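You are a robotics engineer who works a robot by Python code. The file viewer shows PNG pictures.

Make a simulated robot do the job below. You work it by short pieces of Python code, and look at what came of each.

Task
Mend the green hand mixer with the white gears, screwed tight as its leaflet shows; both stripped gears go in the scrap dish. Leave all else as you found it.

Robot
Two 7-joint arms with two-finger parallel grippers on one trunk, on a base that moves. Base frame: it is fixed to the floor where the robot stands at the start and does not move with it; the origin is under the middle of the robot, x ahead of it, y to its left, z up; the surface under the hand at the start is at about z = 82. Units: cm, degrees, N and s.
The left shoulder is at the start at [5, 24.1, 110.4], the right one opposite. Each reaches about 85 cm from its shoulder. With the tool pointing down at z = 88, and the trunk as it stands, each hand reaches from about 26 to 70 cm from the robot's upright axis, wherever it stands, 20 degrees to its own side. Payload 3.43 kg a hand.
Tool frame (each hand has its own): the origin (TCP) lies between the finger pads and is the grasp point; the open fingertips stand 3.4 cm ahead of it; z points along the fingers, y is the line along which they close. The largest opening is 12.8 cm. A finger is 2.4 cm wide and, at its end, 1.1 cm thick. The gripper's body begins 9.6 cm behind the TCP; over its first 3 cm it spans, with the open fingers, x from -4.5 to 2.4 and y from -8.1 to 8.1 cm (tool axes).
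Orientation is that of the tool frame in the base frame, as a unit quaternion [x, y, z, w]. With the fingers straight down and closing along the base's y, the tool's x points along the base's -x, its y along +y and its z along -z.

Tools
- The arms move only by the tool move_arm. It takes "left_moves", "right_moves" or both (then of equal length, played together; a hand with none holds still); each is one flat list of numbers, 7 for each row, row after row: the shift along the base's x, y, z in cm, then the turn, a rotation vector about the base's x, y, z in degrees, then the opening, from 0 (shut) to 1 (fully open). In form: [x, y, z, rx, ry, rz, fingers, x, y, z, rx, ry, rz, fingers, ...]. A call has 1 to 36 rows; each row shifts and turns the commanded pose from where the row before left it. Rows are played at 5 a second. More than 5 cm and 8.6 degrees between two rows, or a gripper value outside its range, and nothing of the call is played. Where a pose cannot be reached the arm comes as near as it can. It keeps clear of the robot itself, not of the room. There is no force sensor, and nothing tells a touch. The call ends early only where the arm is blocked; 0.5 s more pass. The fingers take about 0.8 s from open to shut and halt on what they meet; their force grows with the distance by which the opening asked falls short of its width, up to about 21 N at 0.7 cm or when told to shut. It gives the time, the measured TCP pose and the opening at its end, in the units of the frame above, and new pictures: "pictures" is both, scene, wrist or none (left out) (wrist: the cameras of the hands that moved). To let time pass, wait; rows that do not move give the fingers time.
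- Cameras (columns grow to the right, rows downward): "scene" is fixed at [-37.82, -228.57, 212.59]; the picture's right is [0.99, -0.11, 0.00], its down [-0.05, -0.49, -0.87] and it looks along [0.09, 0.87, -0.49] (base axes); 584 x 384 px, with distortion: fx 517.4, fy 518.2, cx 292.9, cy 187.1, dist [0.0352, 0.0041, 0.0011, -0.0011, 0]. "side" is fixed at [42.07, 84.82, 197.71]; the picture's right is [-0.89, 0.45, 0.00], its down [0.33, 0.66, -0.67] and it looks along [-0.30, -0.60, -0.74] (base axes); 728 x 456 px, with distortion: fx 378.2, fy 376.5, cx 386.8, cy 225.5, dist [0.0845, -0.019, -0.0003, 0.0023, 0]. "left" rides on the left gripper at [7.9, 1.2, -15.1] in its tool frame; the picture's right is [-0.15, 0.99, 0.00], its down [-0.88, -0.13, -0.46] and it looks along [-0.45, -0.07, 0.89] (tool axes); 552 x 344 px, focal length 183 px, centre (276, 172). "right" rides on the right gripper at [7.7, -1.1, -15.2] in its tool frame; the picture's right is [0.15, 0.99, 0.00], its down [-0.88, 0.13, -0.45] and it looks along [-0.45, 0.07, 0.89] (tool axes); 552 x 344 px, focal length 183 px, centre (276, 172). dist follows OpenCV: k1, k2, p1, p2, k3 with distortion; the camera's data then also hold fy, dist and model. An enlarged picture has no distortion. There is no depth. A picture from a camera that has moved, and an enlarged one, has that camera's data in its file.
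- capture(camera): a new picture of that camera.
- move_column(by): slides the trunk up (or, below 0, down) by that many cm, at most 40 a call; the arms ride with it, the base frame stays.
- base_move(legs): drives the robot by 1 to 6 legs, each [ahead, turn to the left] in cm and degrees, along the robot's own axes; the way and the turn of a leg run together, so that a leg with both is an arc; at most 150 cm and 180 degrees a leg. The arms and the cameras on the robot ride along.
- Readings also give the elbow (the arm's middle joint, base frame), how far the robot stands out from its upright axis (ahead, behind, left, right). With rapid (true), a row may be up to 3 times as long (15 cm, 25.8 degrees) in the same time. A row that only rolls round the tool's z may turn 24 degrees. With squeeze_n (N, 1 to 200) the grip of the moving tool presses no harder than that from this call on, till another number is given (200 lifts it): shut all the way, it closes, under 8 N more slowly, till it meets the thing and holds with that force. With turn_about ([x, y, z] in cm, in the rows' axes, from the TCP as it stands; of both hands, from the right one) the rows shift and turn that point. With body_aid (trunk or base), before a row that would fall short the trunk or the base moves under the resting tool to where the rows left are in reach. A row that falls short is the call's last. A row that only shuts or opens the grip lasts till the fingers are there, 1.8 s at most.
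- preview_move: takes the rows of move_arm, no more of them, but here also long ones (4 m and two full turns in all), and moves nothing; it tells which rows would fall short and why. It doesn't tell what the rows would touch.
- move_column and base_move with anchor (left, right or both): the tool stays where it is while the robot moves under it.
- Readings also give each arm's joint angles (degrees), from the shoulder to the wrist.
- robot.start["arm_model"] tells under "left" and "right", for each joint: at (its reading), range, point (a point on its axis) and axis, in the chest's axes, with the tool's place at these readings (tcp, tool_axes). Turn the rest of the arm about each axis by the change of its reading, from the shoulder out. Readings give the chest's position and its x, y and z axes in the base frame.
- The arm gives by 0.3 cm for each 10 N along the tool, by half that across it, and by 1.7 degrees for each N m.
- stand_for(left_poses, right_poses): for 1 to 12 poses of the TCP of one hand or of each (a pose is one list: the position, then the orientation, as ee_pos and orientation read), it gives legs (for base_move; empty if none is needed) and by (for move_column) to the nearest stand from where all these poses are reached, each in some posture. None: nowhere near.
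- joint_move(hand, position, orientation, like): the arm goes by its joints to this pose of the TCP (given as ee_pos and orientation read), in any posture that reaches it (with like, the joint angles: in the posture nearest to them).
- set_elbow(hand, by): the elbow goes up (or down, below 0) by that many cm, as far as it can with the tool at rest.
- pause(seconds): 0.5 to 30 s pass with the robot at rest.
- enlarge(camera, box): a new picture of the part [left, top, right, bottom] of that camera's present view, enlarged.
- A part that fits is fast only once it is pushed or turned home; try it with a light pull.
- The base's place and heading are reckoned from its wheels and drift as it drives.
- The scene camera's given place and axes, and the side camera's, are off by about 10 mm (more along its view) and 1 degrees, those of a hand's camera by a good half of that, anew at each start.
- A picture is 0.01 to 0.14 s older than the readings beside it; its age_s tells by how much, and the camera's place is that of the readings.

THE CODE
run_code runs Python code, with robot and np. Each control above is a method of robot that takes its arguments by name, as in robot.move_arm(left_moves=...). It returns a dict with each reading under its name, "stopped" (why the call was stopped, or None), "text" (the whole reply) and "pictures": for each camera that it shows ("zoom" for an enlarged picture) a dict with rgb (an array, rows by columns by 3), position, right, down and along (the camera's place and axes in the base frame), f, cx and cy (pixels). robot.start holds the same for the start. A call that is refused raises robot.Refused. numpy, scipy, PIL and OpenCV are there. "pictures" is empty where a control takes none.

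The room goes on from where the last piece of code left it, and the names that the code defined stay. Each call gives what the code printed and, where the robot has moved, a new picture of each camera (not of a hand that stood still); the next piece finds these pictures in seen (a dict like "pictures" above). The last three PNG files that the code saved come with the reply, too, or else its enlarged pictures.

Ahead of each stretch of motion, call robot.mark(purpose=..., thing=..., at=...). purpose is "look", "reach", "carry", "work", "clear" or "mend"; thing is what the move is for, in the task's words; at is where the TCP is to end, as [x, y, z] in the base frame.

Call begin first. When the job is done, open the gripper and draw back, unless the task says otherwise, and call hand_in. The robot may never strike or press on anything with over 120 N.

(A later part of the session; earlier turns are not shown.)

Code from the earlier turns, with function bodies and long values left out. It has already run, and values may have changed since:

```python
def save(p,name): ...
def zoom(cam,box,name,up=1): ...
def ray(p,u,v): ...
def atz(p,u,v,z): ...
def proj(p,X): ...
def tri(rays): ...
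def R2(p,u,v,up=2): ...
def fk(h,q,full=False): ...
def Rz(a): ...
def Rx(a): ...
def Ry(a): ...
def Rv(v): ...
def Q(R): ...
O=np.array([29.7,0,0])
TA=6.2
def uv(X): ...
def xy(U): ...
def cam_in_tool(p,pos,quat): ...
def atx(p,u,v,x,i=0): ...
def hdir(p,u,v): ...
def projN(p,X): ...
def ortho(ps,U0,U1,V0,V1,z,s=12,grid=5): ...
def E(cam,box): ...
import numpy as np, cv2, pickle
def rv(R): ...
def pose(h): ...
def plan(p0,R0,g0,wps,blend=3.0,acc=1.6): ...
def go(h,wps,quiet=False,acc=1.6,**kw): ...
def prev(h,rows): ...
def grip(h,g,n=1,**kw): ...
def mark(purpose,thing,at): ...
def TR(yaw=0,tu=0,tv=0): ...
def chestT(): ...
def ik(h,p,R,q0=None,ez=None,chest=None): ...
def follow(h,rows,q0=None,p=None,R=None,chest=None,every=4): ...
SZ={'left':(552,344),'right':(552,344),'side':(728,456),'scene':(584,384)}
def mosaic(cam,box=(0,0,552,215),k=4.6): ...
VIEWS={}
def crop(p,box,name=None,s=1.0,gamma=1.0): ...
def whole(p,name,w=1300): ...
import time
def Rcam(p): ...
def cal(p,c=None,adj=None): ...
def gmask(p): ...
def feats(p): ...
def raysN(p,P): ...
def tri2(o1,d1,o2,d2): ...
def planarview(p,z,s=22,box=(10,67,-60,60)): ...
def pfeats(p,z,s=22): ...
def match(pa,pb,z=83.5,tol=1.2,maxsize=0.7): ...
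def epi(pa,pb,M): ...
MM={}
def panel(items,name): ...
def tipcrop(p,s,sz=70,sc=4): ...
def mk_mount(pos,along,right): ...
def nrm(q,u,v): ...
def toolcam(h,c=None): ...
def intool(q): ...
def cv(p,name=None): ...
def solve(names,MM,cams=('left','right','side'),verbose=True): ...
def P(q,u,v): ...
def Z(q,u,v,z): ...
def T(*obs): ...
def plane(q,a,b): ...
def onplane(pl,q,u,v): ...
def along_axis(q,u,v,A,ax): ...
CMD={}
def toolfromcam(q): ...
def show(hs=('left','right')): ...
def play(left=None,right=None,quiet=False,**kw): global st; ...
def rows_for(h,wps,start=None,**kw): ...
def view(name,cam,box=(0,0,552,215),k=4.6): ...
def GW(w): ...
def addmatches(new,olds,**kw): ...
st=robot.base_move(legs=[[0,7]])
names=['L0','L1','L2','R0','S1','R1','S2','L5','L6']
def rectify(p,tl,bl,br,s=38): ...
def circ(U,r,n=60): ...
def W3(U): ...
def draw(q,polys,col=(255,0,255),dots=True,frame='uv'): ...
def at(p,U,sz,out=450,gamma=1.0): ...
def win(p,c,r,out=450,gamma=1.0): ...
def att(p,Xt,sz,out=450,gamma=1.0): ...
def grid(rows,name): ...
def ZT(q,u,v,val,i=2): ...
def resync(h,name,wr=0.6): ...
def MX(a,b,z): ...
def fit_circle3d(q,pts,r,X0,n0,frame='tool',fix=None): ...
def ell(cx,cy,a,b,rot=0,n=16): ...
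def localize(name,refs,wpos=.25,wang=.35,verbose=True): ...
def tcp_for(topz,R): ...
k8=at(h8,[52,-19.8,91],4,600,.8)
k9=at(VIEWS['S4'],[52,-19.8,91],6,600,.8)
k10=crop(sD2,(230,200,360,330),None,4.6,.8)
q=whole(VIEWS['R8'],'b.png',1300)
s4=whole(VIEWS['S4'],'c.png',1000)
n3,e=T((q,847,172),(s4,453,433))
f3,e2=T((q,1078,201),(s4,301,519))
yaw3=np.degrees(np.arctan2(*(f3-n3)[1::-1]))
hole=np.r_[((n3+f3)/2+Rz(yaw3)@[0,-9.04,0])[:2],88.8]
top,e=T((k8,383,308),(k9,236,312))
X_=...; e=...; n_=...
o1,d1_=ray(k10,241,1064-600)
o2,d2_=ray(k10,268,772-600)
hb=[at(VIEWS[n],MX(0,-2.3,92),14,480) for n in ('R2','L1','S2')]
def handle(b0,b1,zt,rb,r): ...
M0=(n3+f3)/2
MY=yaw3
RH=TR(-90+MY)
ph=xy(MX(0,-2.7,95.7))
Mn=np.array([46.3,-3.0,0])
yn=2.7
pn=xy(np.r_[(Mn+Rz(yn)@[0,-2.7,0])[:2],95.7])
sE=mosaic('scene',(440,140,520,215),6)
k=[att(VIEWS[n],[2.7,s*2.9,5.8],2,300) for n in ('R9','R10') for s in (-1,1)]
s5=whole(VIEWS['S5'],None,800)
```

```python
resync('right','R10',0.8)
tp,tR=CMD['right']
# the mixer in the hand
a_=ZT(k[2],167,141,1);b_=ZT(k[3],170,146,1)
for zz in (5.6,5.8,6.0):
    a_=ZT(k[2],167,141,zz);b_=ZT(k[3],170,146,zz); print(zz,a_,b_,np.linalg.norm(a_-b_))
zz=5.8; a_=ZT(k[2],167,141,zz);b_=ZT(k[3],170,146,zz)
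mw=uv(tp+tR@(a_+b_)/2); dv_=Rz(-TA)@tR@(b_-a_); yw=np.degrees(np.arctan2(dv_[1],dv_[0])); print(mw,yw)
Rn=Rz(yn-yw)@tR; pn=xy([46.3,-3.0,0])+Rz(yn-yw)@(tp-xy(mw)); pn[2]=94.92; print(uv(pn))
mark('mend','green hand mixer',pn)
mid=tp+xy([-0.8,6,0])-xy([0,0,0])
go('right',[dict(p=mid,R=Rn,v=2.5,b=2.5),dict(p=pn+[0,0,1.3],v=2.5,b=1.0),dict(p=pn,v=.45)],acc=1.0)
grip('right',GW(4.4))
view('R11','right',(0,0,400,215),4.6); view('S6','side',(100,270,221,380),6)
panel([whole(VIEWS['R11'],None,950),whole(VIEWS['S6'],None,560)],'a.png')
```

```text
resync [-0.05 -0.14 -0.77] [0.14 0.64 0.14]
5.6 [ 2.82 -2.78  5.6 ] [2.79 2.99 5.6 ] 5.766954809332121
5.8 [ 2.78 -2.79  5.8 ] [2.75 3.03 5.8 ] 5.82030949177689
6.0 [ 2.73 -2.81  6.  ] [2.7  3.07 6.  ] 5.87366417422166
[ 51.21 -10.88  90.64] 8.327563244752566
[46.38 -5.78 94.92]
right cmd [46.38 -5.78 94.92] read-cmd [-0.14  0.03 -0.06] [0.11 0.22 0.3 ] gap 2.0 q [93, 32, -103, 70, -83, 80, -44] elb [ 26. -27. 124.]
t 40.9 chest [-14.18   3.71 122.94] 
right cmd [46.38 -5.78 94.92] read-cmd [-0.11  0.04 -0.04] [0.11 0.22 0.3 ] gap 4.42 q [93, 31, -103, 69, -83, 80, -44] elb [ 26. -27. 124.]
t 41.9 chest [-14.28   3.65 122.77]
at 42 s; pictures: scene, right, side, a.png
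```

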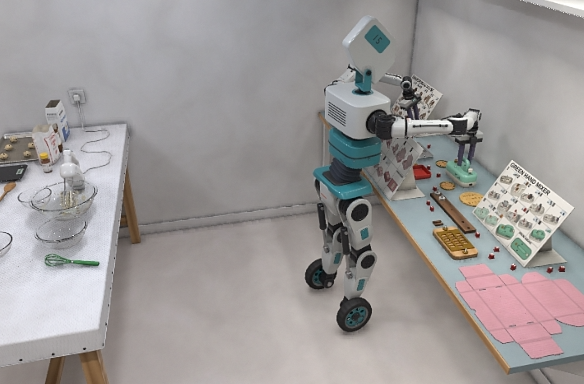

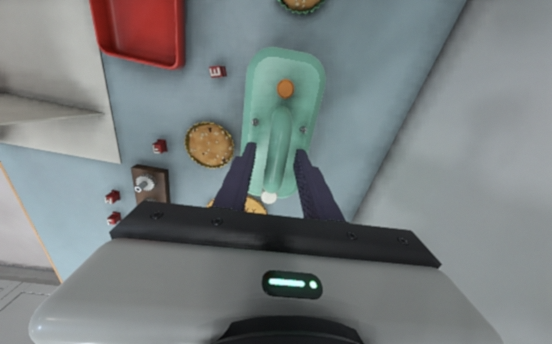

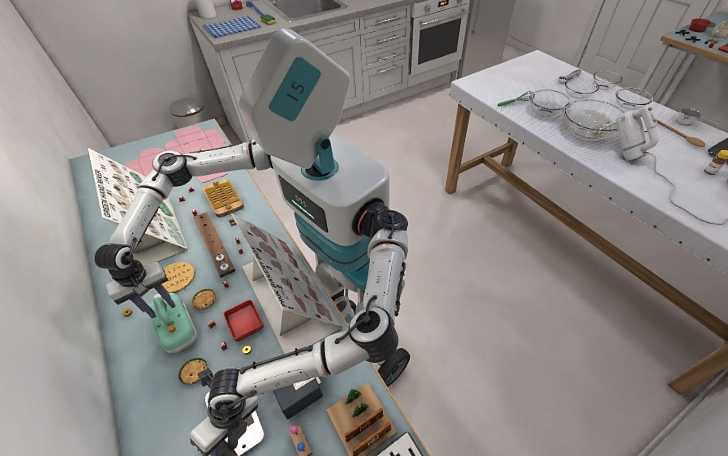

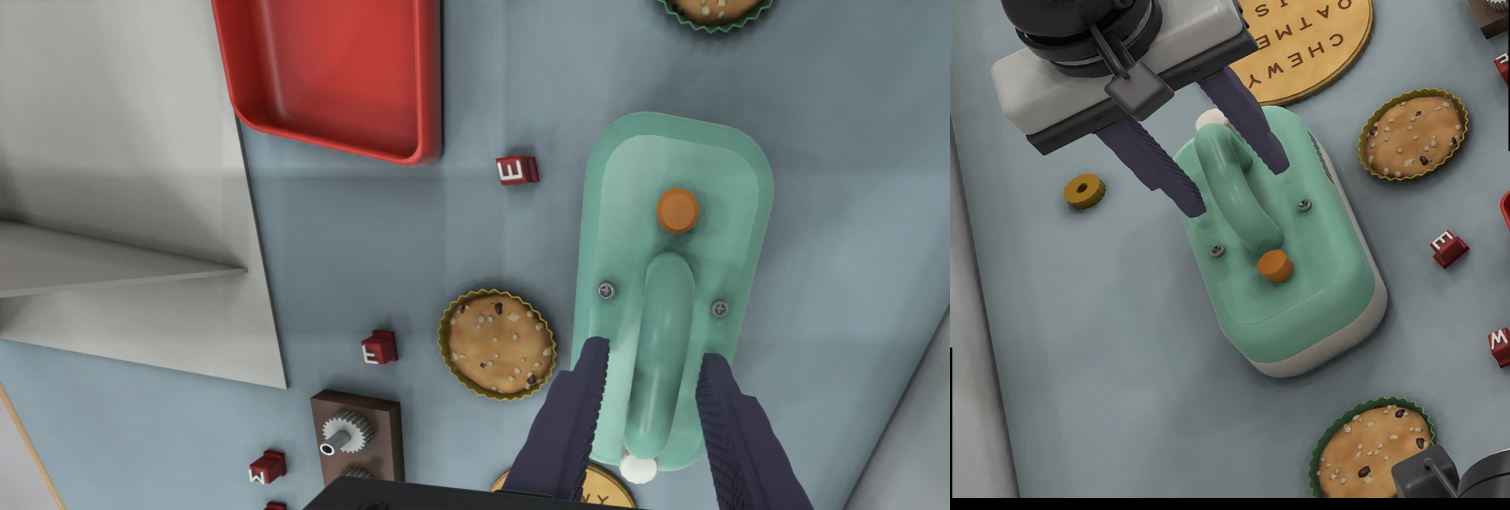

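```python
addmatches('R11',['R1','R2','S2','R10','L1']); localize('R11',['R1','R2','S2','R10','L1']); resync('right','R11')
k=[at(VIEWS[n],[46.3+s*2.9,-3+s*.14,89.15],2,300) for n in ('R11','S6') for s in (-1,1)]
# screwdriver in the left hand
l5=att(VIEWS['L6'],[0,0,2.85],14,800)
grid([k,[draw(l5,[np.c_[np.linspace(-9,5,29),np.zeros(29),np.full(29,2.85)]],frame='tool')]],'a.png')
def RL(b):
    z=np.array([np.cos(np.radians(b)),-np.sin(np.radians(b)),0]); x=np.array([0,0,1.]); return Rz(TA)@np.stack([x,np.cross(z,x),z],1)
HB=75; HO=np.array([38,8,111.7]); RLh=RL(HB); pLh=xy(HO)-2.85*RLh[:,2]
RRh=TR(90-HB-180); pRh=xy(HO)+[0,0,4.8-5.2+3.4]
rl=rows_for('left',[dict(p=pLh,R=RLh)]); rr=rows_for('right',[dict(p=CMD['right'][0]+[0,0,7],b=4),dict(p=pRh+[0,0,8.5],R=RRh,g=GW(4.3))])
print(len(rl),len(rr)); follow('left',rl); follow('right',rr); prev('left',rl); prev('right',rr)
```

```text
R11 {'R1': 16, 'R2': 62, 'S2': 32, 'R10': 37, 'L1': 4}
adj R11 [-0.02  0.16 -0.1   0.07 -0.03 -0.01] sd [0.07 0.09 0.07 0.19 0.13 0.07]
resync [-0.05  0.09 -0.06] [0.1  0.01 0.16]
13 14
0 [40.41 43.07 98.46] [ 101.   43. -111.   79.   94.  -60.  136.] 0.0 [  4.52  52.54 126.47] 49.6
4 [ 39.31  31.95 103.07] [ 94.  48. -98.  85. 115. -53. 126.] 0.0 [  2.56  54.19 123.99] 47.7
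8 [ 38.13  19.92 108.06] [ 77.  45. -81.  88. 138. -44. 111.] 0.0 [  3.22  53.32 117.96] 46.7
12 [ 37.24  10.86 111.81] [ 61.  34. -67.  86. 152. -41.  95.] 0.0 [  5.25  48.94 110.65] 47.3
0 [46.27 -5.74 96.07] [  94.   31. -103.   69.  -82.   81.  -44.] 0.0 [ 25.68 -27.03 124.08] 52.6
4 [ 44.48  -2.8  106.47] [ 104.   29. -100.   71.  -77.   91.  -23.] 0.0 [ 25.32 -25.9  129.14] 52.0
8 [ 41.21   2.59 114.86] [113.  21. -98.  69. -70.  97.  14.] 0.0 [ 24.58 -22.13 133.85] 52.7
12 [ 38.2    7.53 122.57] [120.  11. -98.  59. -63. 104.  44.] 0.0 [ 22.7  -17.05 138.12] 55.1
13 [ 37.94   7.95 123.22] [121.  10. -98.  57. -63. 104.  46.] 0.0 [ 22.47 -16.54 138.45] 55.4
every row is in reach
every row is in reach
at 42 s; pictures: scene, side, a.png
```

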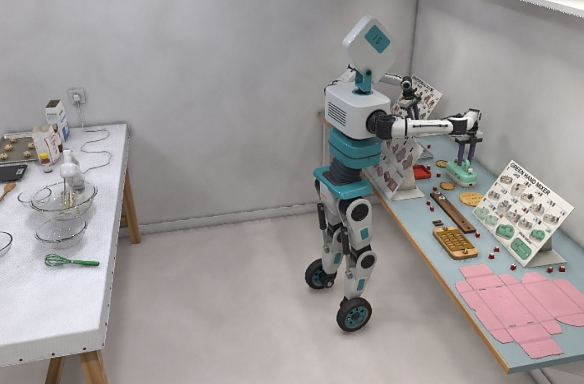

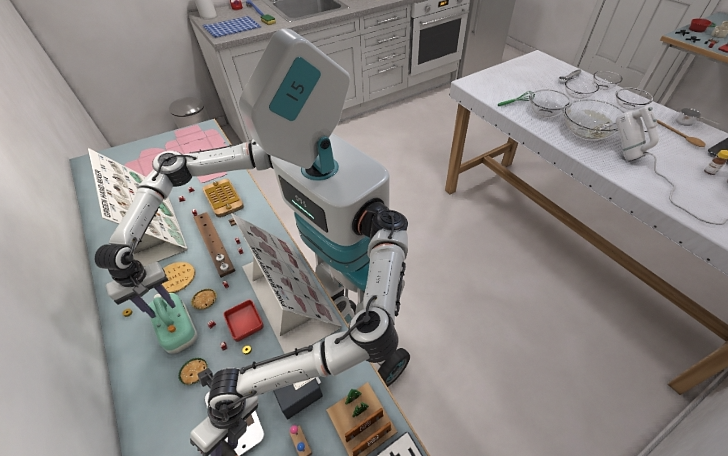

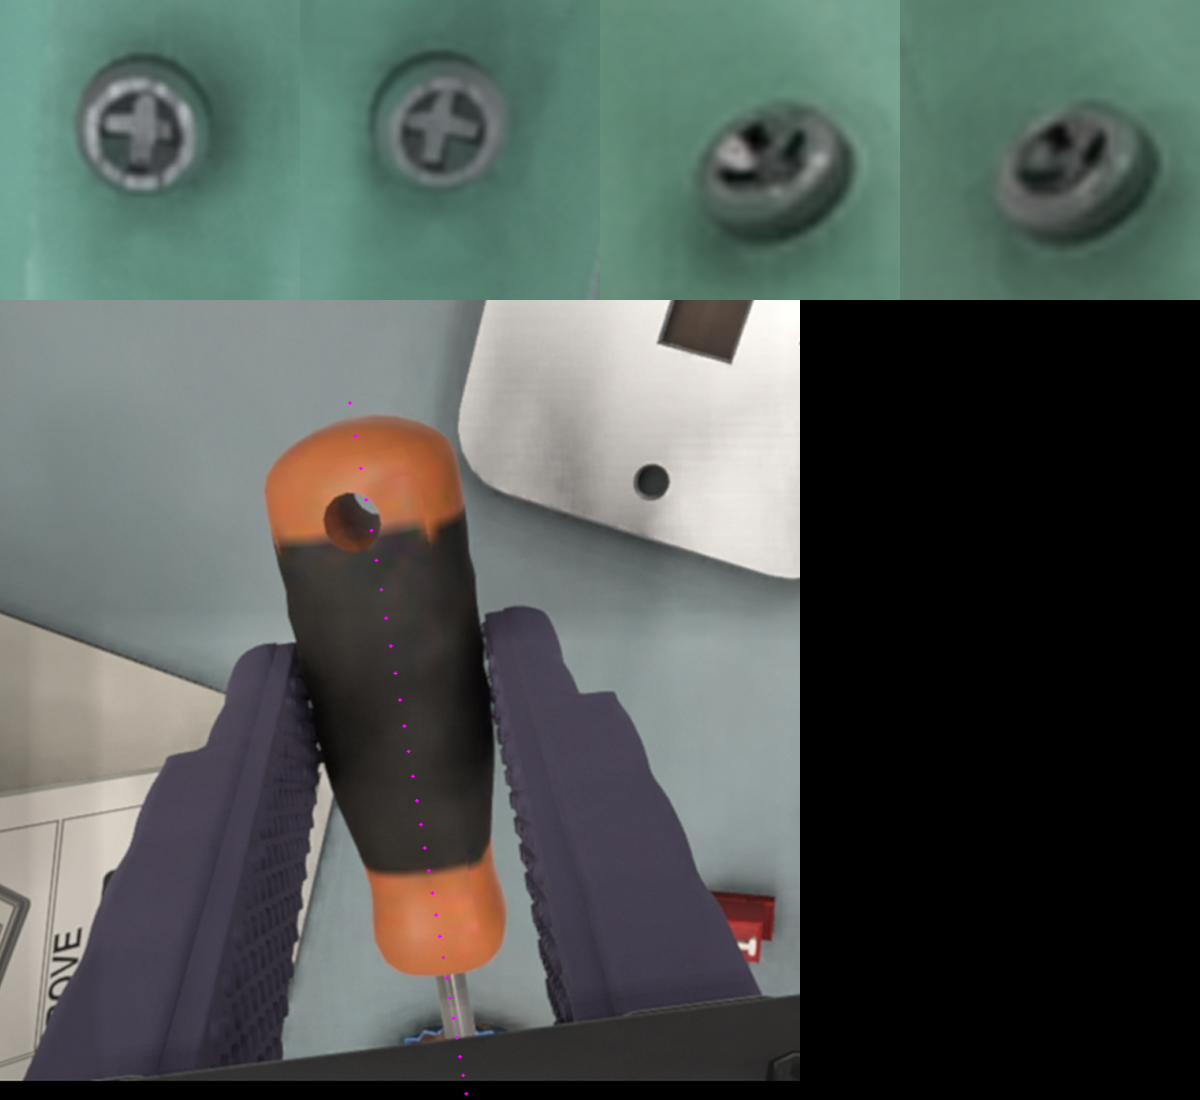

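```python
Sn,e=T((k[0],141,133),(k[2],165,155)); Sf,e2=T((k[1],143,129),(k[3],169,153)); print(Sn,e,Sf,e2)
M0=(Sn+Sf)/2; MY=np.degrees(np.arctan2(*(Sf-Sn)[1::-1])); print(M0,MY)
mark('reach','screwdriver',pRh)
play(left=rl,right=rr)
view('R12','right'); view('L7','left'); view('S7','side',(100,230,260,400),5.5)
whole(VIEWS['R12'],'a.png'); whole(VIEWS['L7'],'b.png');
```

```text
[43.32 -3.04 89.16] [0.0, 0.0] [49.09 -2.72 89.21] [0.01, 0.01]
[46.21 -2.88 89.18] 3.158901221178445
left cmd [ 37.26  10.75 111.7 ] read-cmd [ 0.09 -0.07 -0.06] [ 0.07 -0.17  0.07] gap 3.23 q [56, 32, -60, 86, 142, -43, 101] elb [  5.  48. 109.]
right cmd [ 38.    8.  123.2] read-cmd [-0.02 -0.23  0.19] [ 0.12 -0.11  0.  ] gap 4.34 q [121, 10, -98, 58, -63, 104, 46] elb [ 22. -17. 139.]
t 45.8 chest [-14.13   3.66 123.04]
at 46 s; pictures: scene, right, left, side, a.png, b.png
```

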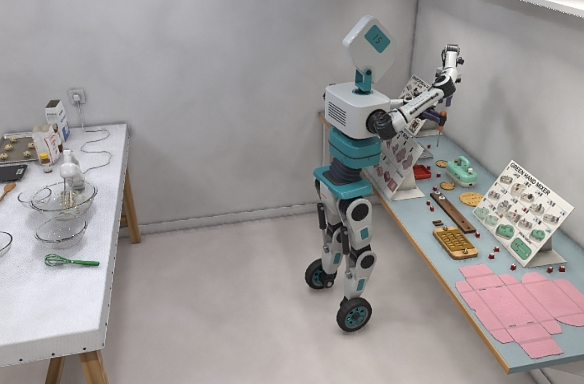

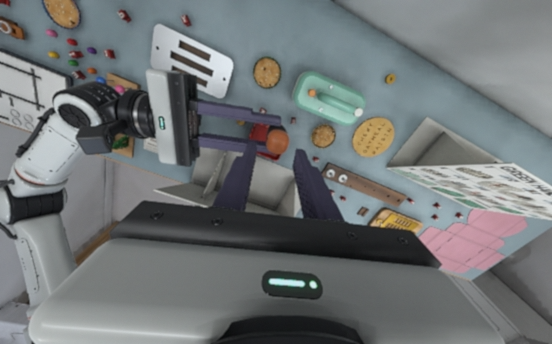

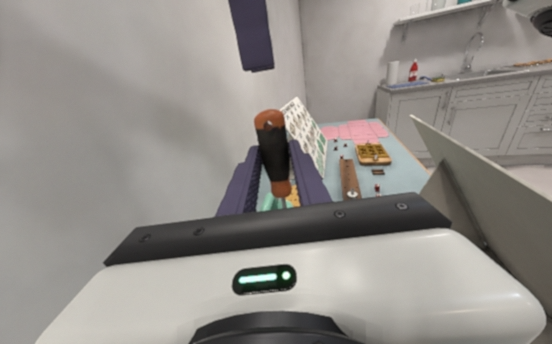

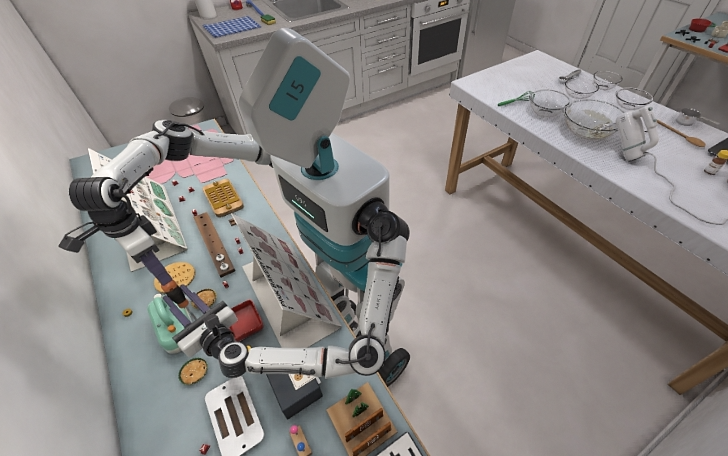

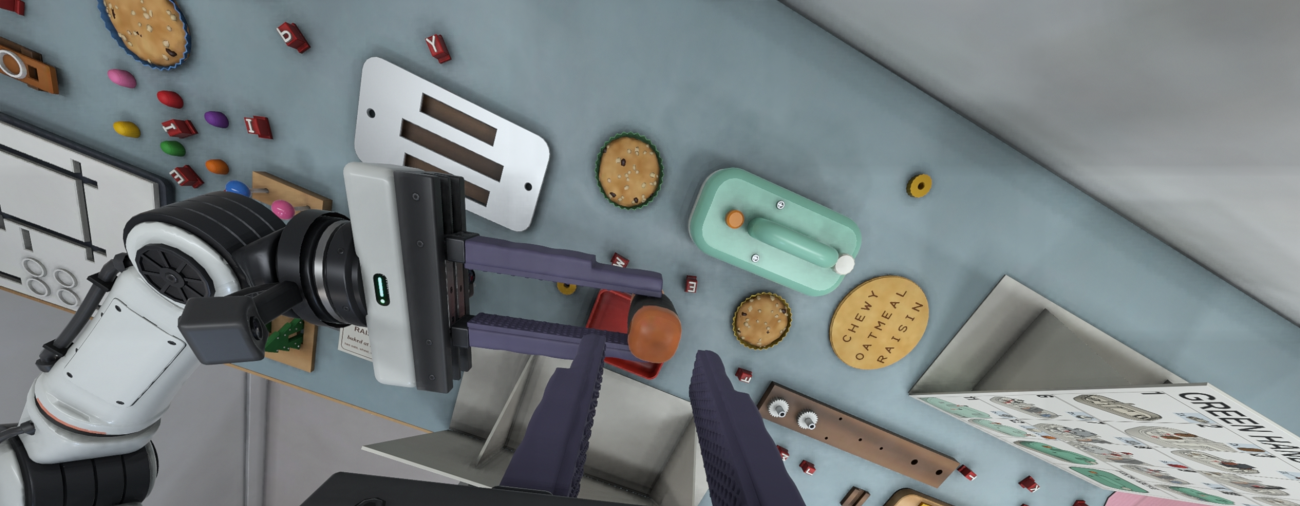

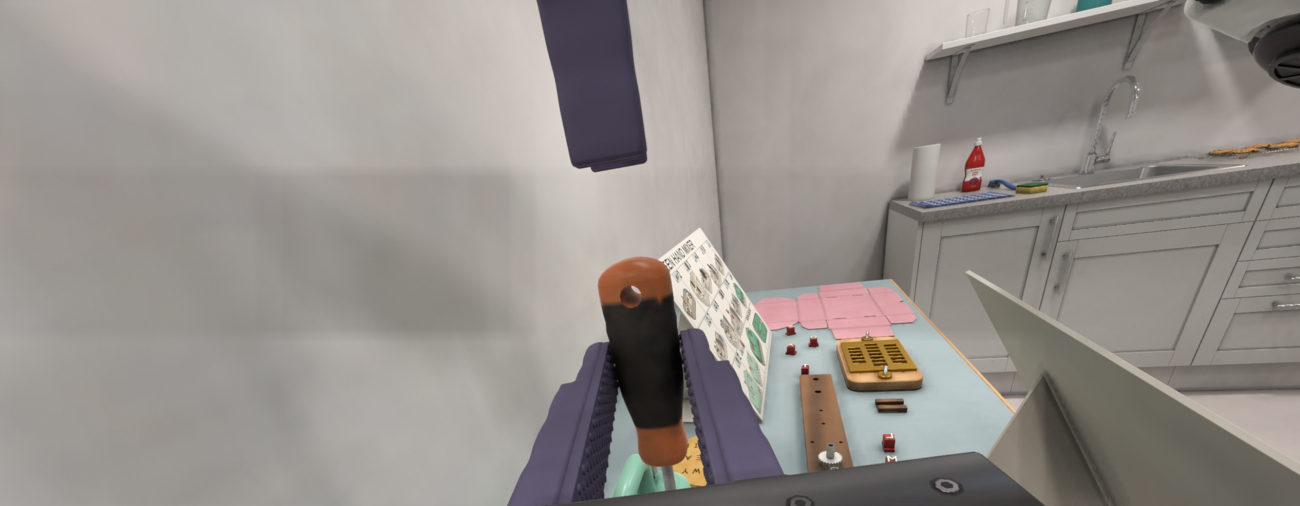

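```python
addmatches('R12',['R1','R2','S2','R10','R11','L1','L0','L5','L6']); addmatches('L7',['R1','R0','S2','R8','R12','L0'])
names+=['R6','R8','R10','R11','R12','L7']; t0=time.time(); solve(names,MM); print(time.time()-t0)
def hand_pts(T_,gap):
    p,R=T_; out=[]
    for s in (-1,1):
        out.append(np.array([uv(p+R@np.array([x,s*gap/2,3.4])) for x in np.linspace(-1.14,1.14,5)]))
        for x in (-1.14,1.14): out.append(np.array([uv(p+R@np.array([x,s*gap/2,z])) for z in np.linspace(0,3.4,5)]))
    return out
TL=toolfromcam(VIEWS['L7']); TRr=toolfromcam(VIEWS['R12']); print(uv(TL[0]),uv(TRr[0]),Rz(-TA)@rv(TL[1]@CMD['left'][1].T),Rz(-TA)@rv(TRr[1]@CMD['right'][1].T))
axis=lambda T_,zc=2.85,y=0: np.array([uv(T_[0]+T_[1]@np.array([x,y,zc])) for x in np.linspace(-15.7,4.8,42)])
a=at(VIEWS['R12'],[38,8,113],8,700,.7); b=at(VIEWS['L7'],[38,8,119.5],8,700,.7)
top=axis(TL)[-1]
grid([[draw(a,hand_pts(TL,3.23)+[axis(TL),circ(top-[0,0,.8],1.6,24)]),draw(b,hand_pts(TRr,4.34)+[axis(TL)])]],'a.png')
sF=mosaic('scene',(425,100,465,150),8); s7=at(VIEWS['S7'],[38,8,107],26,700)
panel([whole(sF,None,700),draw(s7,[axis(TL)])],'b.png')
```

```text
R12 {'R1': 145, 'R2': 35, 'S2': 118, 'R10': 71, 'R11': 26, 'L1': 104, 'L0': 116, 'L5': 33, 'L6': 4}
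L7 {'S2': 5, 'L0': 4}
left [-0.02  0.85 -0.52 -0.19  0.2   0.48 -0.02] +- [0.03 0.03 0.06 0.07 0.07 0.08 0.07]
right [-0.24  0.19 -0.85 -0.47  0.85  0.02 -0.05] +- [0.03 0.03 0.06 0.06 0.06 0.06 0.08]
side [ 0.01  0.34  0.37 -0.36  0.14  0.57  0.01] +- [0.16 0.12 0.17 0.05 0.07 0.06 0.1 ]
w 1.142 med 0.33 inl 0.9 4031 fing rms cm 0.025 stands {1: array([-0.05, -0.01,  0.26]), 2: array([-0., -0.,  0.])}
adj rms [0.033, 0.039, 0.025, 0.049, 0.06, 0.042]
23.435534477233887
[ 37.34  10.68 111.5 ] [ 37.97   7.91 123.33] [ 0.1  -0.14  0.06] [ 0.15 -0.21 -0.01]
at 46 s; pictures: a.png, b.png
```

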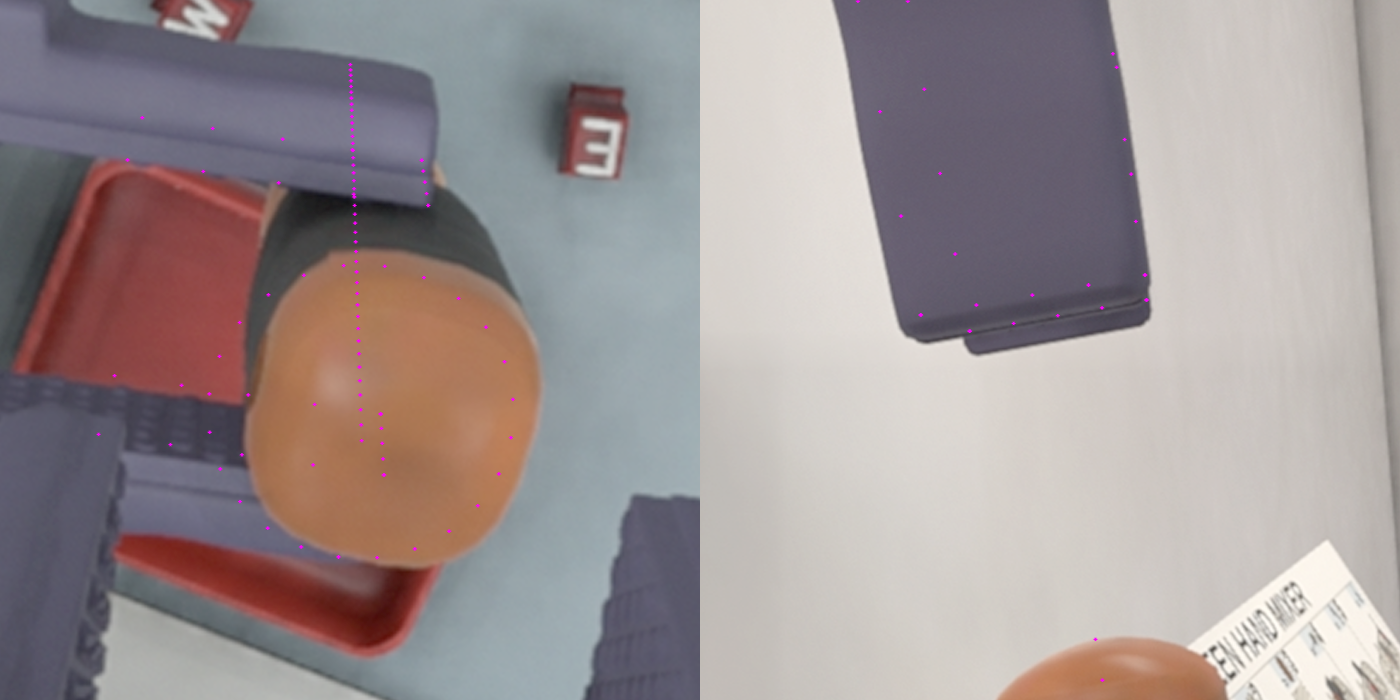

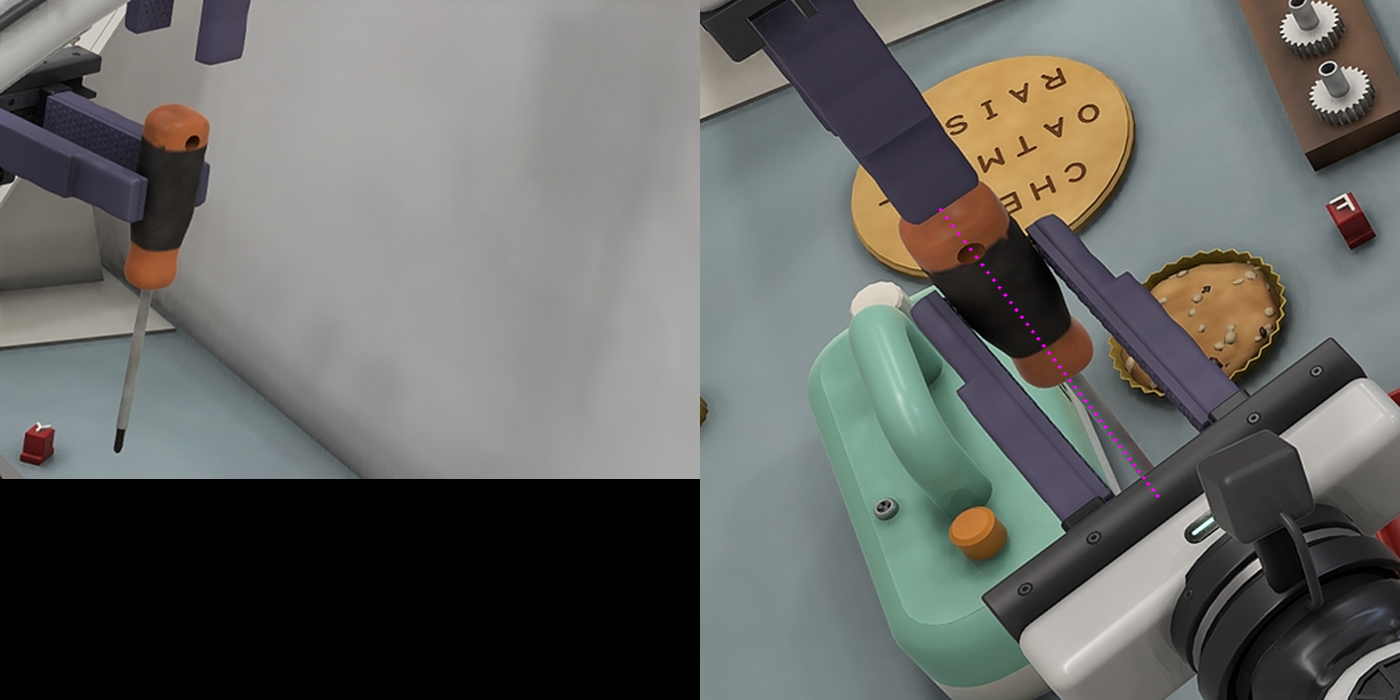

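```python
CMD['left']=((TL[0]+pose('left')[0])/2,Rv(0.6*rv(TL[1]@CMD['left'][1].T))@CMD['left'][1]); resync('right','R12')
pL,RLc=CMD['left']
ctr=pL+RLc@np.array([2.2,0.0,3.1]); Rr=RLc@np.array([[0,0,-1],[-1,0,0],[0,1,0.]])
print(Rz(-TA)@rv(Rr@CMD['right'][1].T))
pR=ctr+Rr@np.array([0,0,2.6-3.4-0.1]); print(uv(pR))
rr=rows_for('right',[dict(p=pR-5.5*Rr[:,2],R=Rr,v=2.5,b=.5),dict(p=pR,v=1.4)]); prev('right',rr)
mark('reach','screwdriver',pR)
play(right=rr)
view('R13','right',(215,90,335,215)); view('L8','left',(215,60,335,215))
panel([whole(VIEWS['R13'],None,650),whole(VIEWS['L8'],None,550)],'a.png')
```

```text
resync [-0.03 -0.09  0.13] [ 0.15 -0.21 -0.01]
[-0.03  0.04  0.05]
[ 38.15   7.68 114.67]
every row is in reach
right cmd [ 38.15   7.68 114.67] read-cmd [-0.   -0.07 -0.13] [ 0.06 -0.02 -0.03] gap 4.34 q [114, 15, -100, 70, -67, 94, 51] elb [ 24. -19. 135.]
t 47.7 chest [-14.14   3.66 123.04]
at 48 s; pictures: scene, right, left, side, a.png
```

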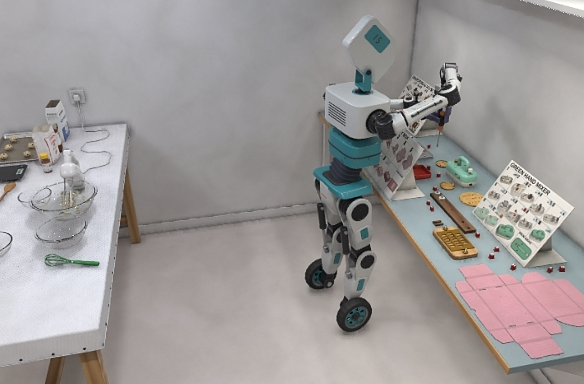

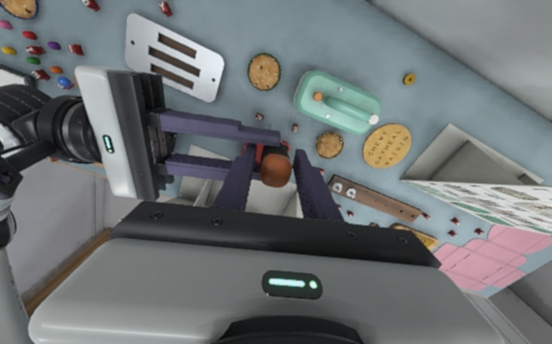

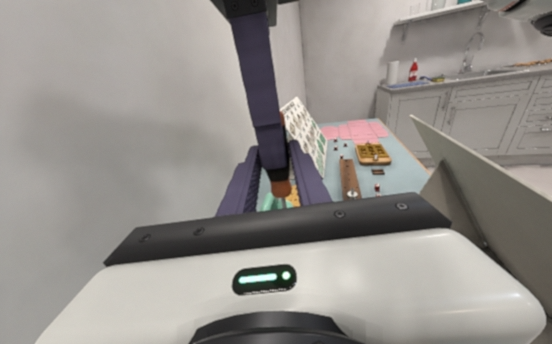

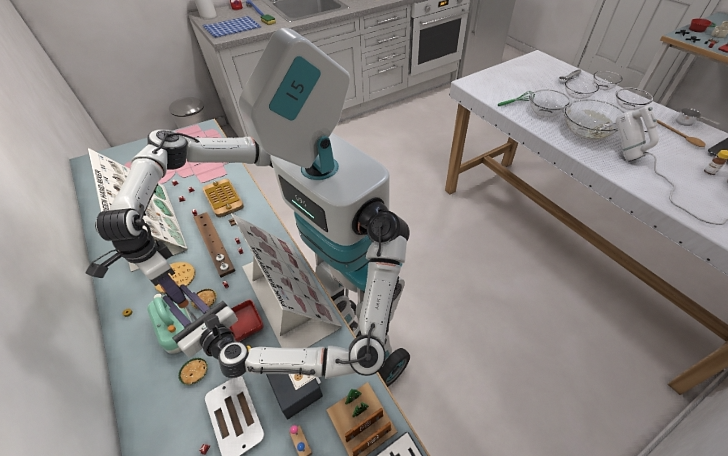

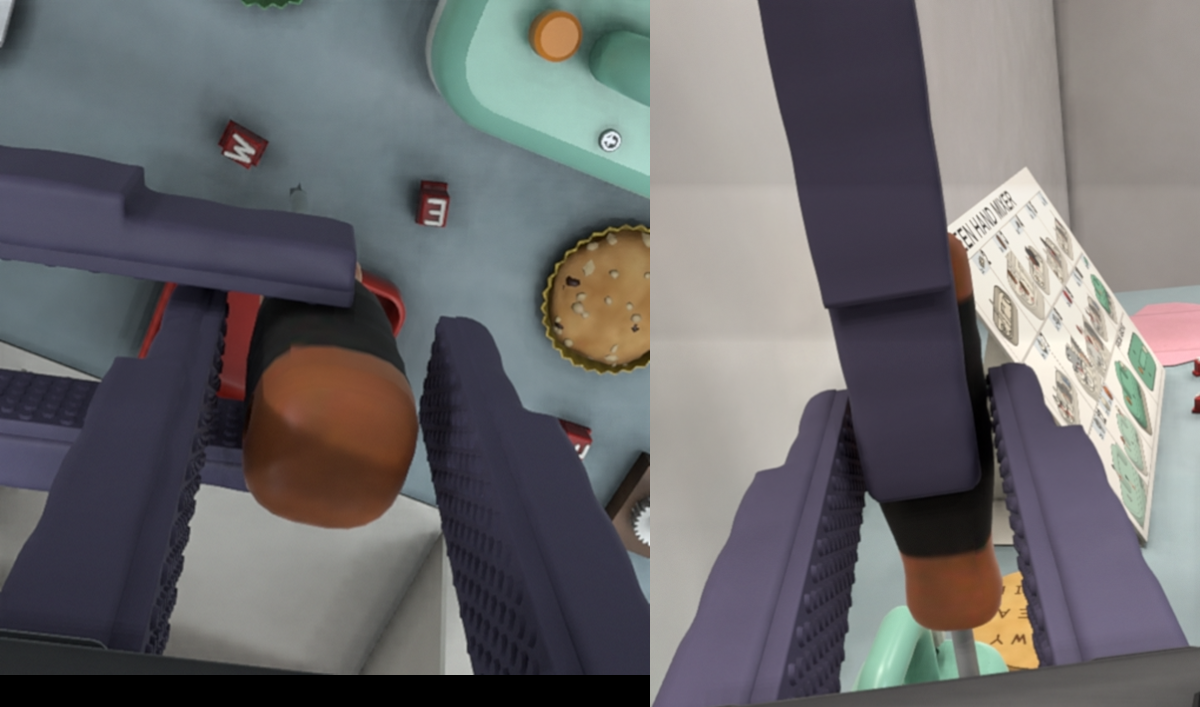

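```python
grip('right',0)
mark('clear','screwdriver',pL-5*RLc[:,2])
grip('left',GW(4.6))
HAND=dict(left=CMD['left'],right=CMD['right'])
lib8=r'''
from scipy.spatial import cKDTree
def boxpts(x,y,z,d=0.5):
    g=[np.linspace(a,b,max(2,int(abs(b-a)/d)+2)) for a,b in (x,y,z)]; X=np.stack(np.meshgrid(*g,indexing='ij'),-1)
    m=np.ones(X.shape[:3],bool); m[1:-1,1:-1,1:-1]=False; return X[m]
def cylpts(a,b,r,d=0.6):
    a,b=np.array(a,float),np.array(b,float); n=(b-a)/np.linalg.norm(b-a); e1=np.cross(n,[.3,.5,.81]); e1/=np.linalg.norm(e1); e2=np.cross(n,e1)
    t=np.linspace(0,2*np.pi,max(8,int(2*np.pi*r/d)),endpoint=False); ring=np.outer(np.cos(t),e1)+np.outer(np.sin(t),e2)
    return np.vstack([p+r*ring for p in np.linspace(a,b,max(2,int(np.linalg.norm(b-a)/d)))]+[a+r/2*ring,b+r/2*ring,[a,b]])
def handpts(h,gap,driver=False):
    g=gap/2; Pn=[]
    for s in (-1,1):
        Pn+=[boxpts((-1.2,1.2),(s*g,s*(g+1.1)),(0.5,3.5),.3),boxpts((-1.2,1.2),(s*g,s*(g+1.7)),(-9,0.5))]
    w=max(6.4,g+1.7); sy=1.3 if h=='left' else -1.3
    Pn+=[boxpts((-2.4,2.4),(-w,w),(-14,-9),.7),boxpts((-4.6,-2.4),(-1.8,1.8),(-13.6,-9.6),.7),cylpts((0,0,-14),(0,0,-20),3.9,.9),cylpts((0,0,-20),(0,0,-27.5),4.8,.9),boxpts((6.3,11),(sy-2,sy+2),(-19,-14.3),.7),cylpts((3.5,0,-17.5),(7,sy,-17.5),1.3)]
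    if driver: Pn+=[cylpts((0,0,-1.8),(0,0,8.7),1.8),cylpts((0,0,8.7),(0,0,18.7),.3,.3)]
    return np.vstack(Pn)
def handW(h,T_,gap,driver=False): return (handpts(h,gap,driver)@T_[1].T+T_[0]-O)@Rz(TA)
PINK=np.array([[1.4+15.3*t,v,82.2+26.4*t] for t in np.linspace(0,1,40) for v in np.linspace(-16.2,25.3,70)])
GREEN=np.array([[35.7+15.4*t,v,82.2+26.4*t] for t in np.linspace(0,1,40) for v in np.linspace(-77,-35.5,70)])
def mixerpts(cover=True):
    Pn=[boxpts((-4.5,4.5),(-11.4,7.6),(82,85),.5)]
    if cover: Pn+=[cylpts((0,-6.25,88.8),(0,-6.25,93.5),1.02,.3),cylpts((0,1.4,88.8),(0,1.4,93.5),1.02,.3),cylpts((0,-6.3,93.6),(0,1.5,93.6),1.02,.3),cylpts((0,4.2,89),(0,4.2,90.6),.9,.3),cylpts((0,-9,89),(0,-9,91.7),1.1,.3)]
    Pn=np.vstack(Pn); return Pn@Rz(MY).T+np.r_[M0[:2],0]
def dist(A,B): return round(float(cKDTree(A).query(B)[0].min()),1)
def armpts(h,q):
    c,C=chestT(); t,Rt,Pj,A=fk(h,q,True); Pj=Pj@C.T+c
    return (np.vstack([cylpts(Pj[1],Pj[3],5,1.5),cylpts(Pj[3],Pj[5],4.3,1.5),cylpts(Pj[3]-5.5*(C@A[3]),Pj[3]+5.5*(C@A[3]),5.5,1.5)])-O)@Rz(TA)
def check(rl=None,rr=None,drv=None,every=2,cover=True,gl=None,gr=None):
    T_={h:CMD[h] for h in CMD}; q={h:None for h in CMD}; rows={'left':rl,'right':rr}; gap={h:st[h+'_finger_gap'] for h in CMD}
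    N=max(len(r) for r in (rl,rr) if r is not None); MP=mixerpts(cover); env=np.vstack([PINK,GREEN])
    for i in range(N):
        for h in T_:
            if rows[h] is not None and i<len(rows[h]):
                r=rows[h][i]; T_[h]=(T_[h][0]+r[:3],Rv(r[3:6])@T_[h][1])
                if r[6]>0: gap[h]=r[6]*12.8
                elif (gl if h=='left' else gr) is not None: gap[h]=gl if h=='left' else gr
            q[h],e,el,d=ik(h,*T_[h],q[h])
        if i%every==0 or i==N-1:
            H={h:handW(h,T_[h],gap[h],drv==h) for h in T_}; A={h:np.vstack([H[h],armpts(h,q[h])]) for h in T_}
            print(i,'L',uv(T_['left'][0]).round(0),'R',uv(T_['right'][0]).round(0),'L-R',dist(A['left'],A['right']),'leaflets',dist(env,A['left']),dist(env,A['right']),'mixer',dist(MP,H['left']),dist(MP,H['right']),'q7',round(q['left'][6]),round(q['right'][6]))
    return q
def RT(az,tilt,roll=0):
    """hand comes from azimuth az (from +u toward +v), leaning tilt from upright, camera on top"""
    a,t=np.radians(az),np.radians(tilt); hd=-np.array([np.cos(a),np.sin(a),0]); z=hd*np.sin(t)+[0,0,-np.cos(t)]; x=hd*np.cos(t)+[0,0,np.sin(t)]
    return Rz(TA)@np.stack([x,np.cross(z,x),z],1)@Rz(roll)
'''
open('/workdir/lib8.py','w').write(lib8); exec(lib8)
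for az,tl in [(150,45),(135,50),(125,55)]:
    Rp=RT(az,tl); pc=xy(MX(-2.75,4.3,88.85))-Rp@np.array([-1.15,0,3.4])
    q_,e,el,d=ik('left',pc,Rp); HL=handW('left',(pc,Rp),0)
    dd=min(dist(np.vstack([HL,armpts('left',q_)]),handW('right',(xy([Sn[0],Sn[1],107.6]),TR(y)),3.2,True)) for y in range(0,360,20))
    print(az,tl,q_.round(),el,d,'leaflet',dist(PINK,np.vstack([HL,armpts('left',q_)])),'right',dd,'mixer',dist(mixerpts(),HL))
```

```text
right cmd [ 38.15   7.68 114.67] read-cmd [ 0.01 -0.05 -0.17] [-0.11  0.65 -0.03] gap 2.95 q [114, 15, -100, 70, -67, 95, 51] elb [ 25. -19. 135.]
t 48.6 chest [-14.14   3.66 123.04] 
left cmd [ 37.35  10.68 111.57] read-cmd [ 0.1  -0.13  0.13] [-0.17 -0.04  0.08] gap 4.64 q [56, 32, -59, 87, 143, -43, 101] elb [  5.  48. 109.]
t 49.6 chest [-14.13   3.66 123.04] 
150 45 [ 108.   -9. -147.   82.  164.   10.  160.] [ 15.73  28.63 130.68] 48.6 leaflet 4.5 right 2.3 mixer 0.0
135 50 [ 38.   2. -48.  84.  37. -58. 172.] [ 5.54 32.45 99.57] 48.1 leaflet 0.2 right 2.1 mixer 0.1
125 55 [ 53.  14. -69.  79.  66. -38. 164.] [  8.7   39.1  105.27] 49.6 leaflet 1.5 right 2.2 mixer 0.3
at 50 s; pictures: scene, right, left, side
```

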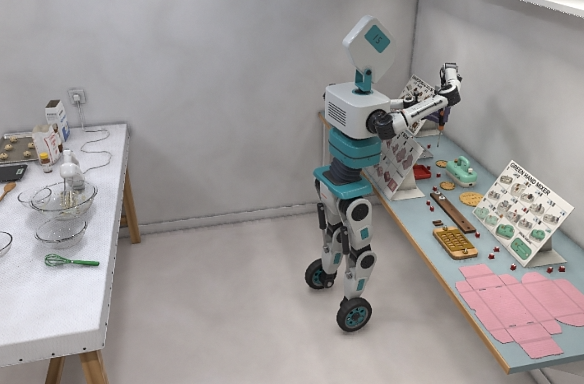

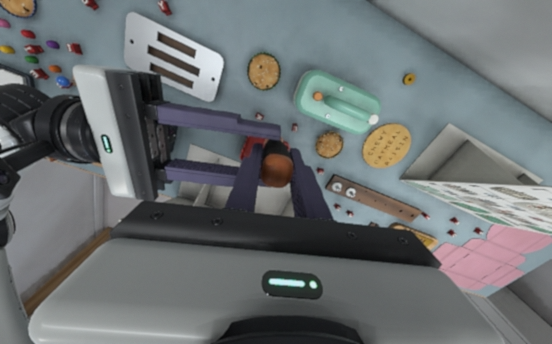

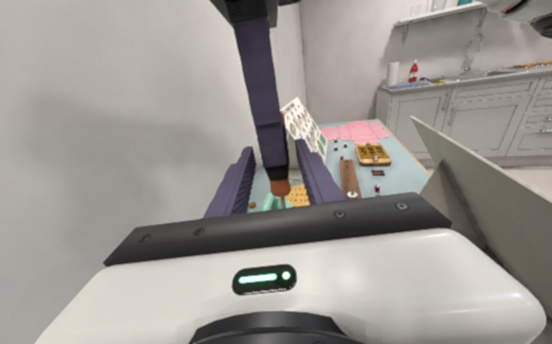

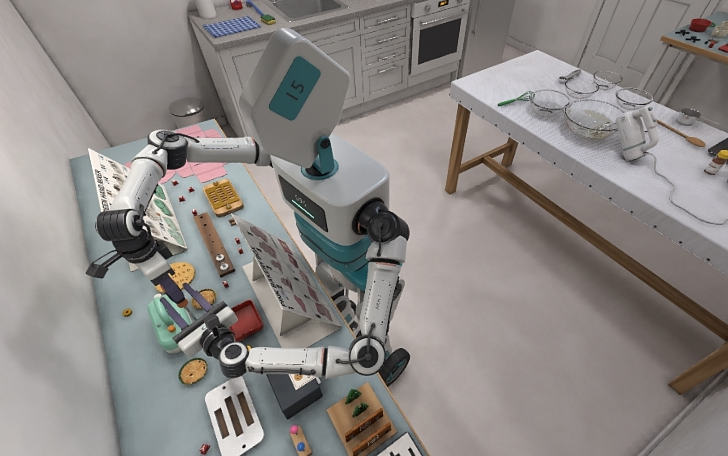

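```python
pRc,RRc=CMD['right']
Rl2=RT(105,65); pl2=xy([35.5,17.5,109])
rl=rows_for('left',[dict(p=pL-4*RLc[:,2],v=2.5,b=1.5),dict(p=pl2,R=Rl2)])
ptar=xy([Sn[0],Sn[1],pRc[2]-3.5])
rr=np.vstack([np.zeros((3,7)),rows_for('right',[dict(p=ptar,R=TR(-165),v=3)])])
check(rl,rr,'right',gr=2.95)
mark('reach','near screw of the green hand mixer',xy([Sn[0],Sn[1],107.5]))
play(left=rl,right=rr)
view('R14','right'); view('L9','left')
whole(VIEWS['R14'],'a.png'); whole(VIEWS['L9'],'b.png');
```

```text
0 L [ 37.  12. 112.] R [ 38.   8. 115.] L-R 0.6 leaflets 10.6 16.6 mixer 19.5 10.4 q7 101 51
2 L [ 36.  15. 111.] R [ 38.   8. 115.] L-R 1.8 leaflets 9.9 16.6 mixer 21.3 10.4 q7 103 51
4 L [ 36.  17. 110.] R [ 40.   5. 114.] L-R 6.3 leaflets 10.1 16.5 mixer 21.5 7.5 q7 116 49
6 L [ 36.  18. 109.] R [ 42.  -0. 112.] L-R 12.2 leaflets 10.3 16.4 mixer 21.8 3.2 q7 121 43
8 L [ 36.  18. 109.] R [ 43.  -3. 111.] L-R 15.2 leaflets 10.3 16.3 mixer 21.8 1.6 q7 121 40
left cmd [ 35.5  17.5 109. ] read-cmd [-0.04  0.15  0.17] [-0.32 -0.01  0.05] gap 4.64 q [69, 43, -66, 91, 125, -54, 123] elb [  3.  52. 115.]
right cmd [ 43.32  -3.04 111.17] read-cmd [ 0.13 -0.21 -0.12] [-0.01  0.11  0.12] gap 2.94 q [110, 30, -103, 73, -72, 93, 39] elb [ 24. -26. 132.]
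t 51.9 chest [-14.21   3.63 123.07]
at 52 s; pictures: scene, right, left, side, a.png, b.png
```

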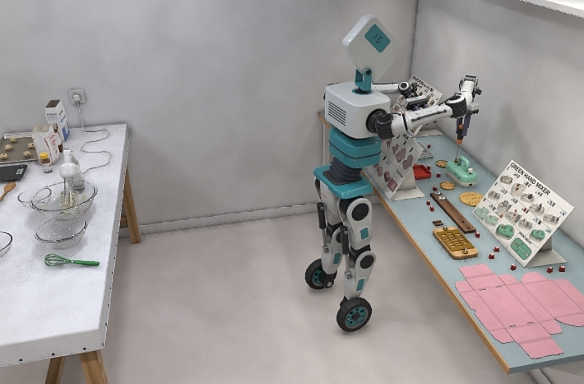

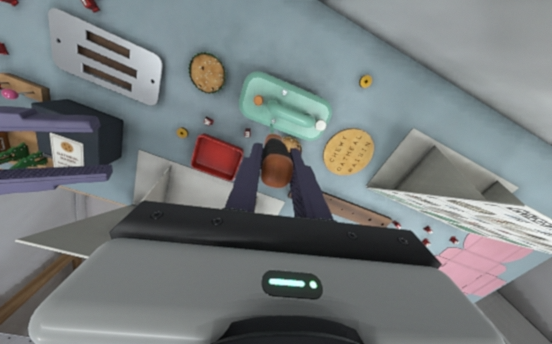

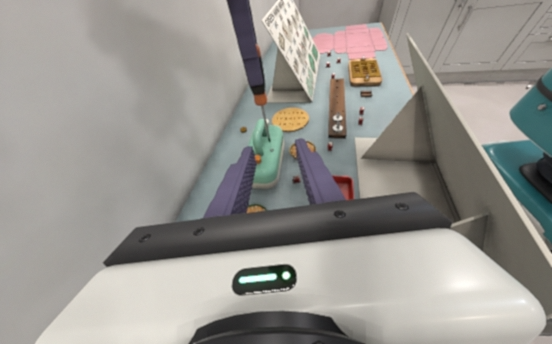

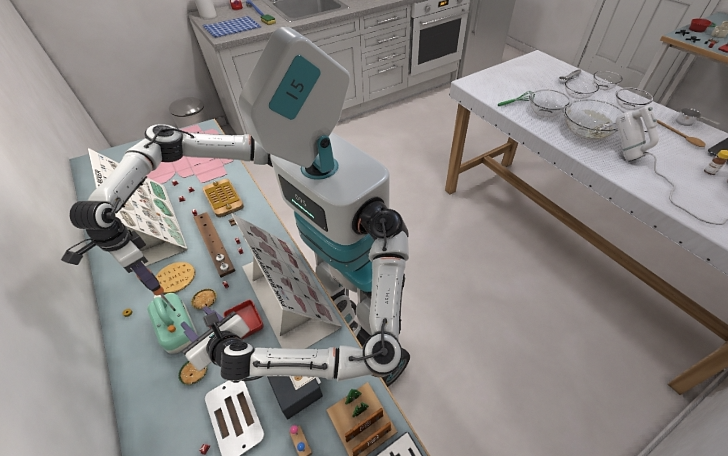

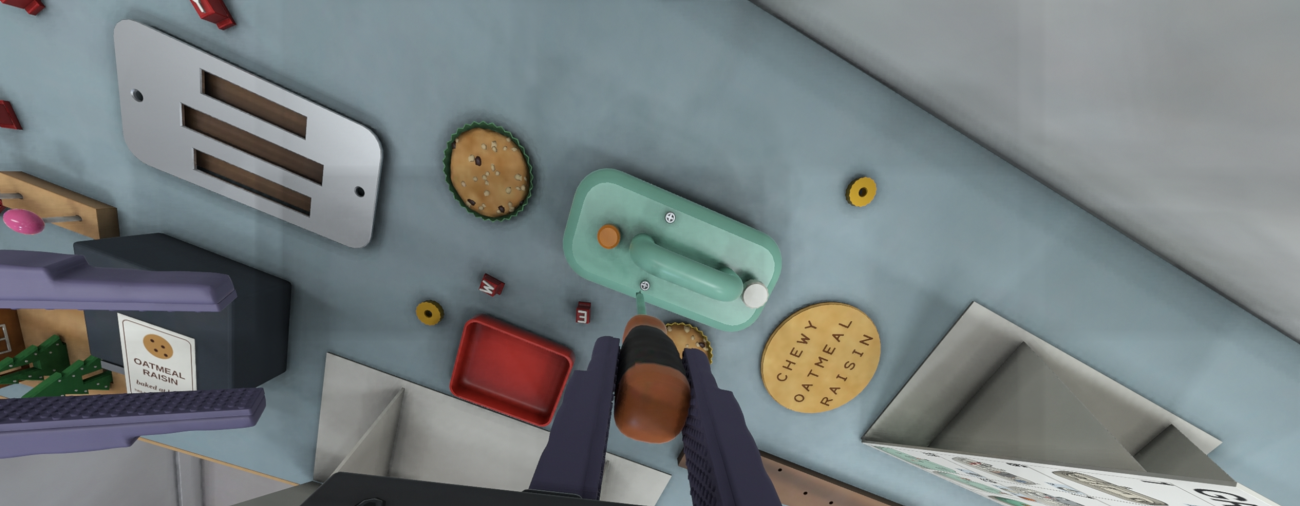

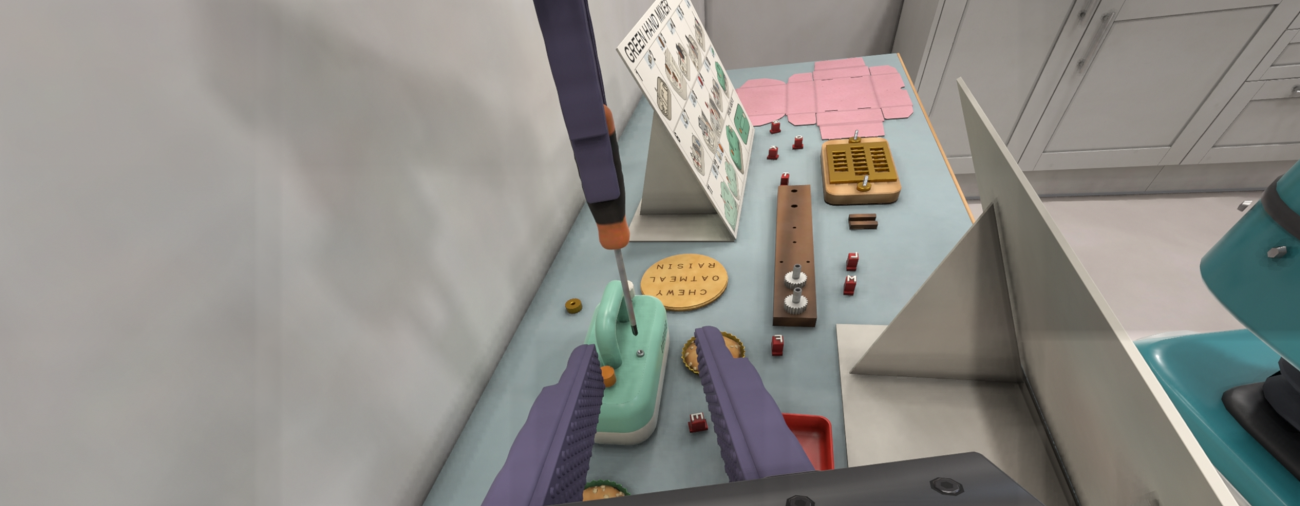

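```python
addmatches('R14',['R1','R2','S2','R10','R12','L1','L0']); localize('R14',['R1','R2','S2','R10','R12','L1','L0'])
addmatches('L9',['R1','R2','S2','R10','R8','R12','L0']); localize('L9',['R1','R2','S2','R10','R8','R12','L0'])
def close(cam,U,name=None,k=6):
    """one sharp picture round a place"""
    p=robot.capture(camera=cam)['pictures'][cam]; p['cam']=cam; c=proj(cal(p),xy(U)); Wd,Ht=SZ[cam]; w,h=Wd/k,Ht/k
    x0=min(max(c[0]-w/2,0),Wd-w-.6); y0=min(max(c[1]-h/2,0),Ht-h-.6)
    m=mosaic(cam,(x0,y0,x0+w,y0+h),k); m['name']=name
    if cam in CMD: m['cmd']=CMD[cam]
    return m
U=Sn+[0,0,1.6]
cr_=close('right',U,'R14'); cl_=close('left',U,'L9'); cs_=close('side',U); cc_=close('scene',U)
K=[at(cr_,U,4.4,520,.8),at(cl_,U,4.4,520,.8),at(cs_,U,4.4,520,.8),at(cc_,U,8,520,.8)]
grid([K[:2],K[2:]],'a.png')
sh=[at(VIEWS['L9'],Sn+[0,0,9],16,700),at(mosaic('scene',(440,110,480,175),6),Sn+[0,0,9],22,700)]
grid([sh],'b.png')
```

```text
R14 {'R1': 126, 'R2': 13, 'S2': 78, 'R10': 46, 'R12': 244, 'L1': 120, 'L0': 97}
adj R14 [-0.16 -0.04 -0.    0.09 -0.09  0.01] sd [0.02 0.02 0.01 0.02 0.03 0.01]
L9 {'R1': 27, 'R2': 9, 'S2': 45, 'R10': 25, 'R8': 38, 'R12': 65, 'L0': 29}
adj L9 [-0.05  0.08 -0.    0.04  0.02  0.05] sd [0.05 0.03 0.06 0.05 0.05 0.02]
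at 52 s; pictures: a.png, b.png
```

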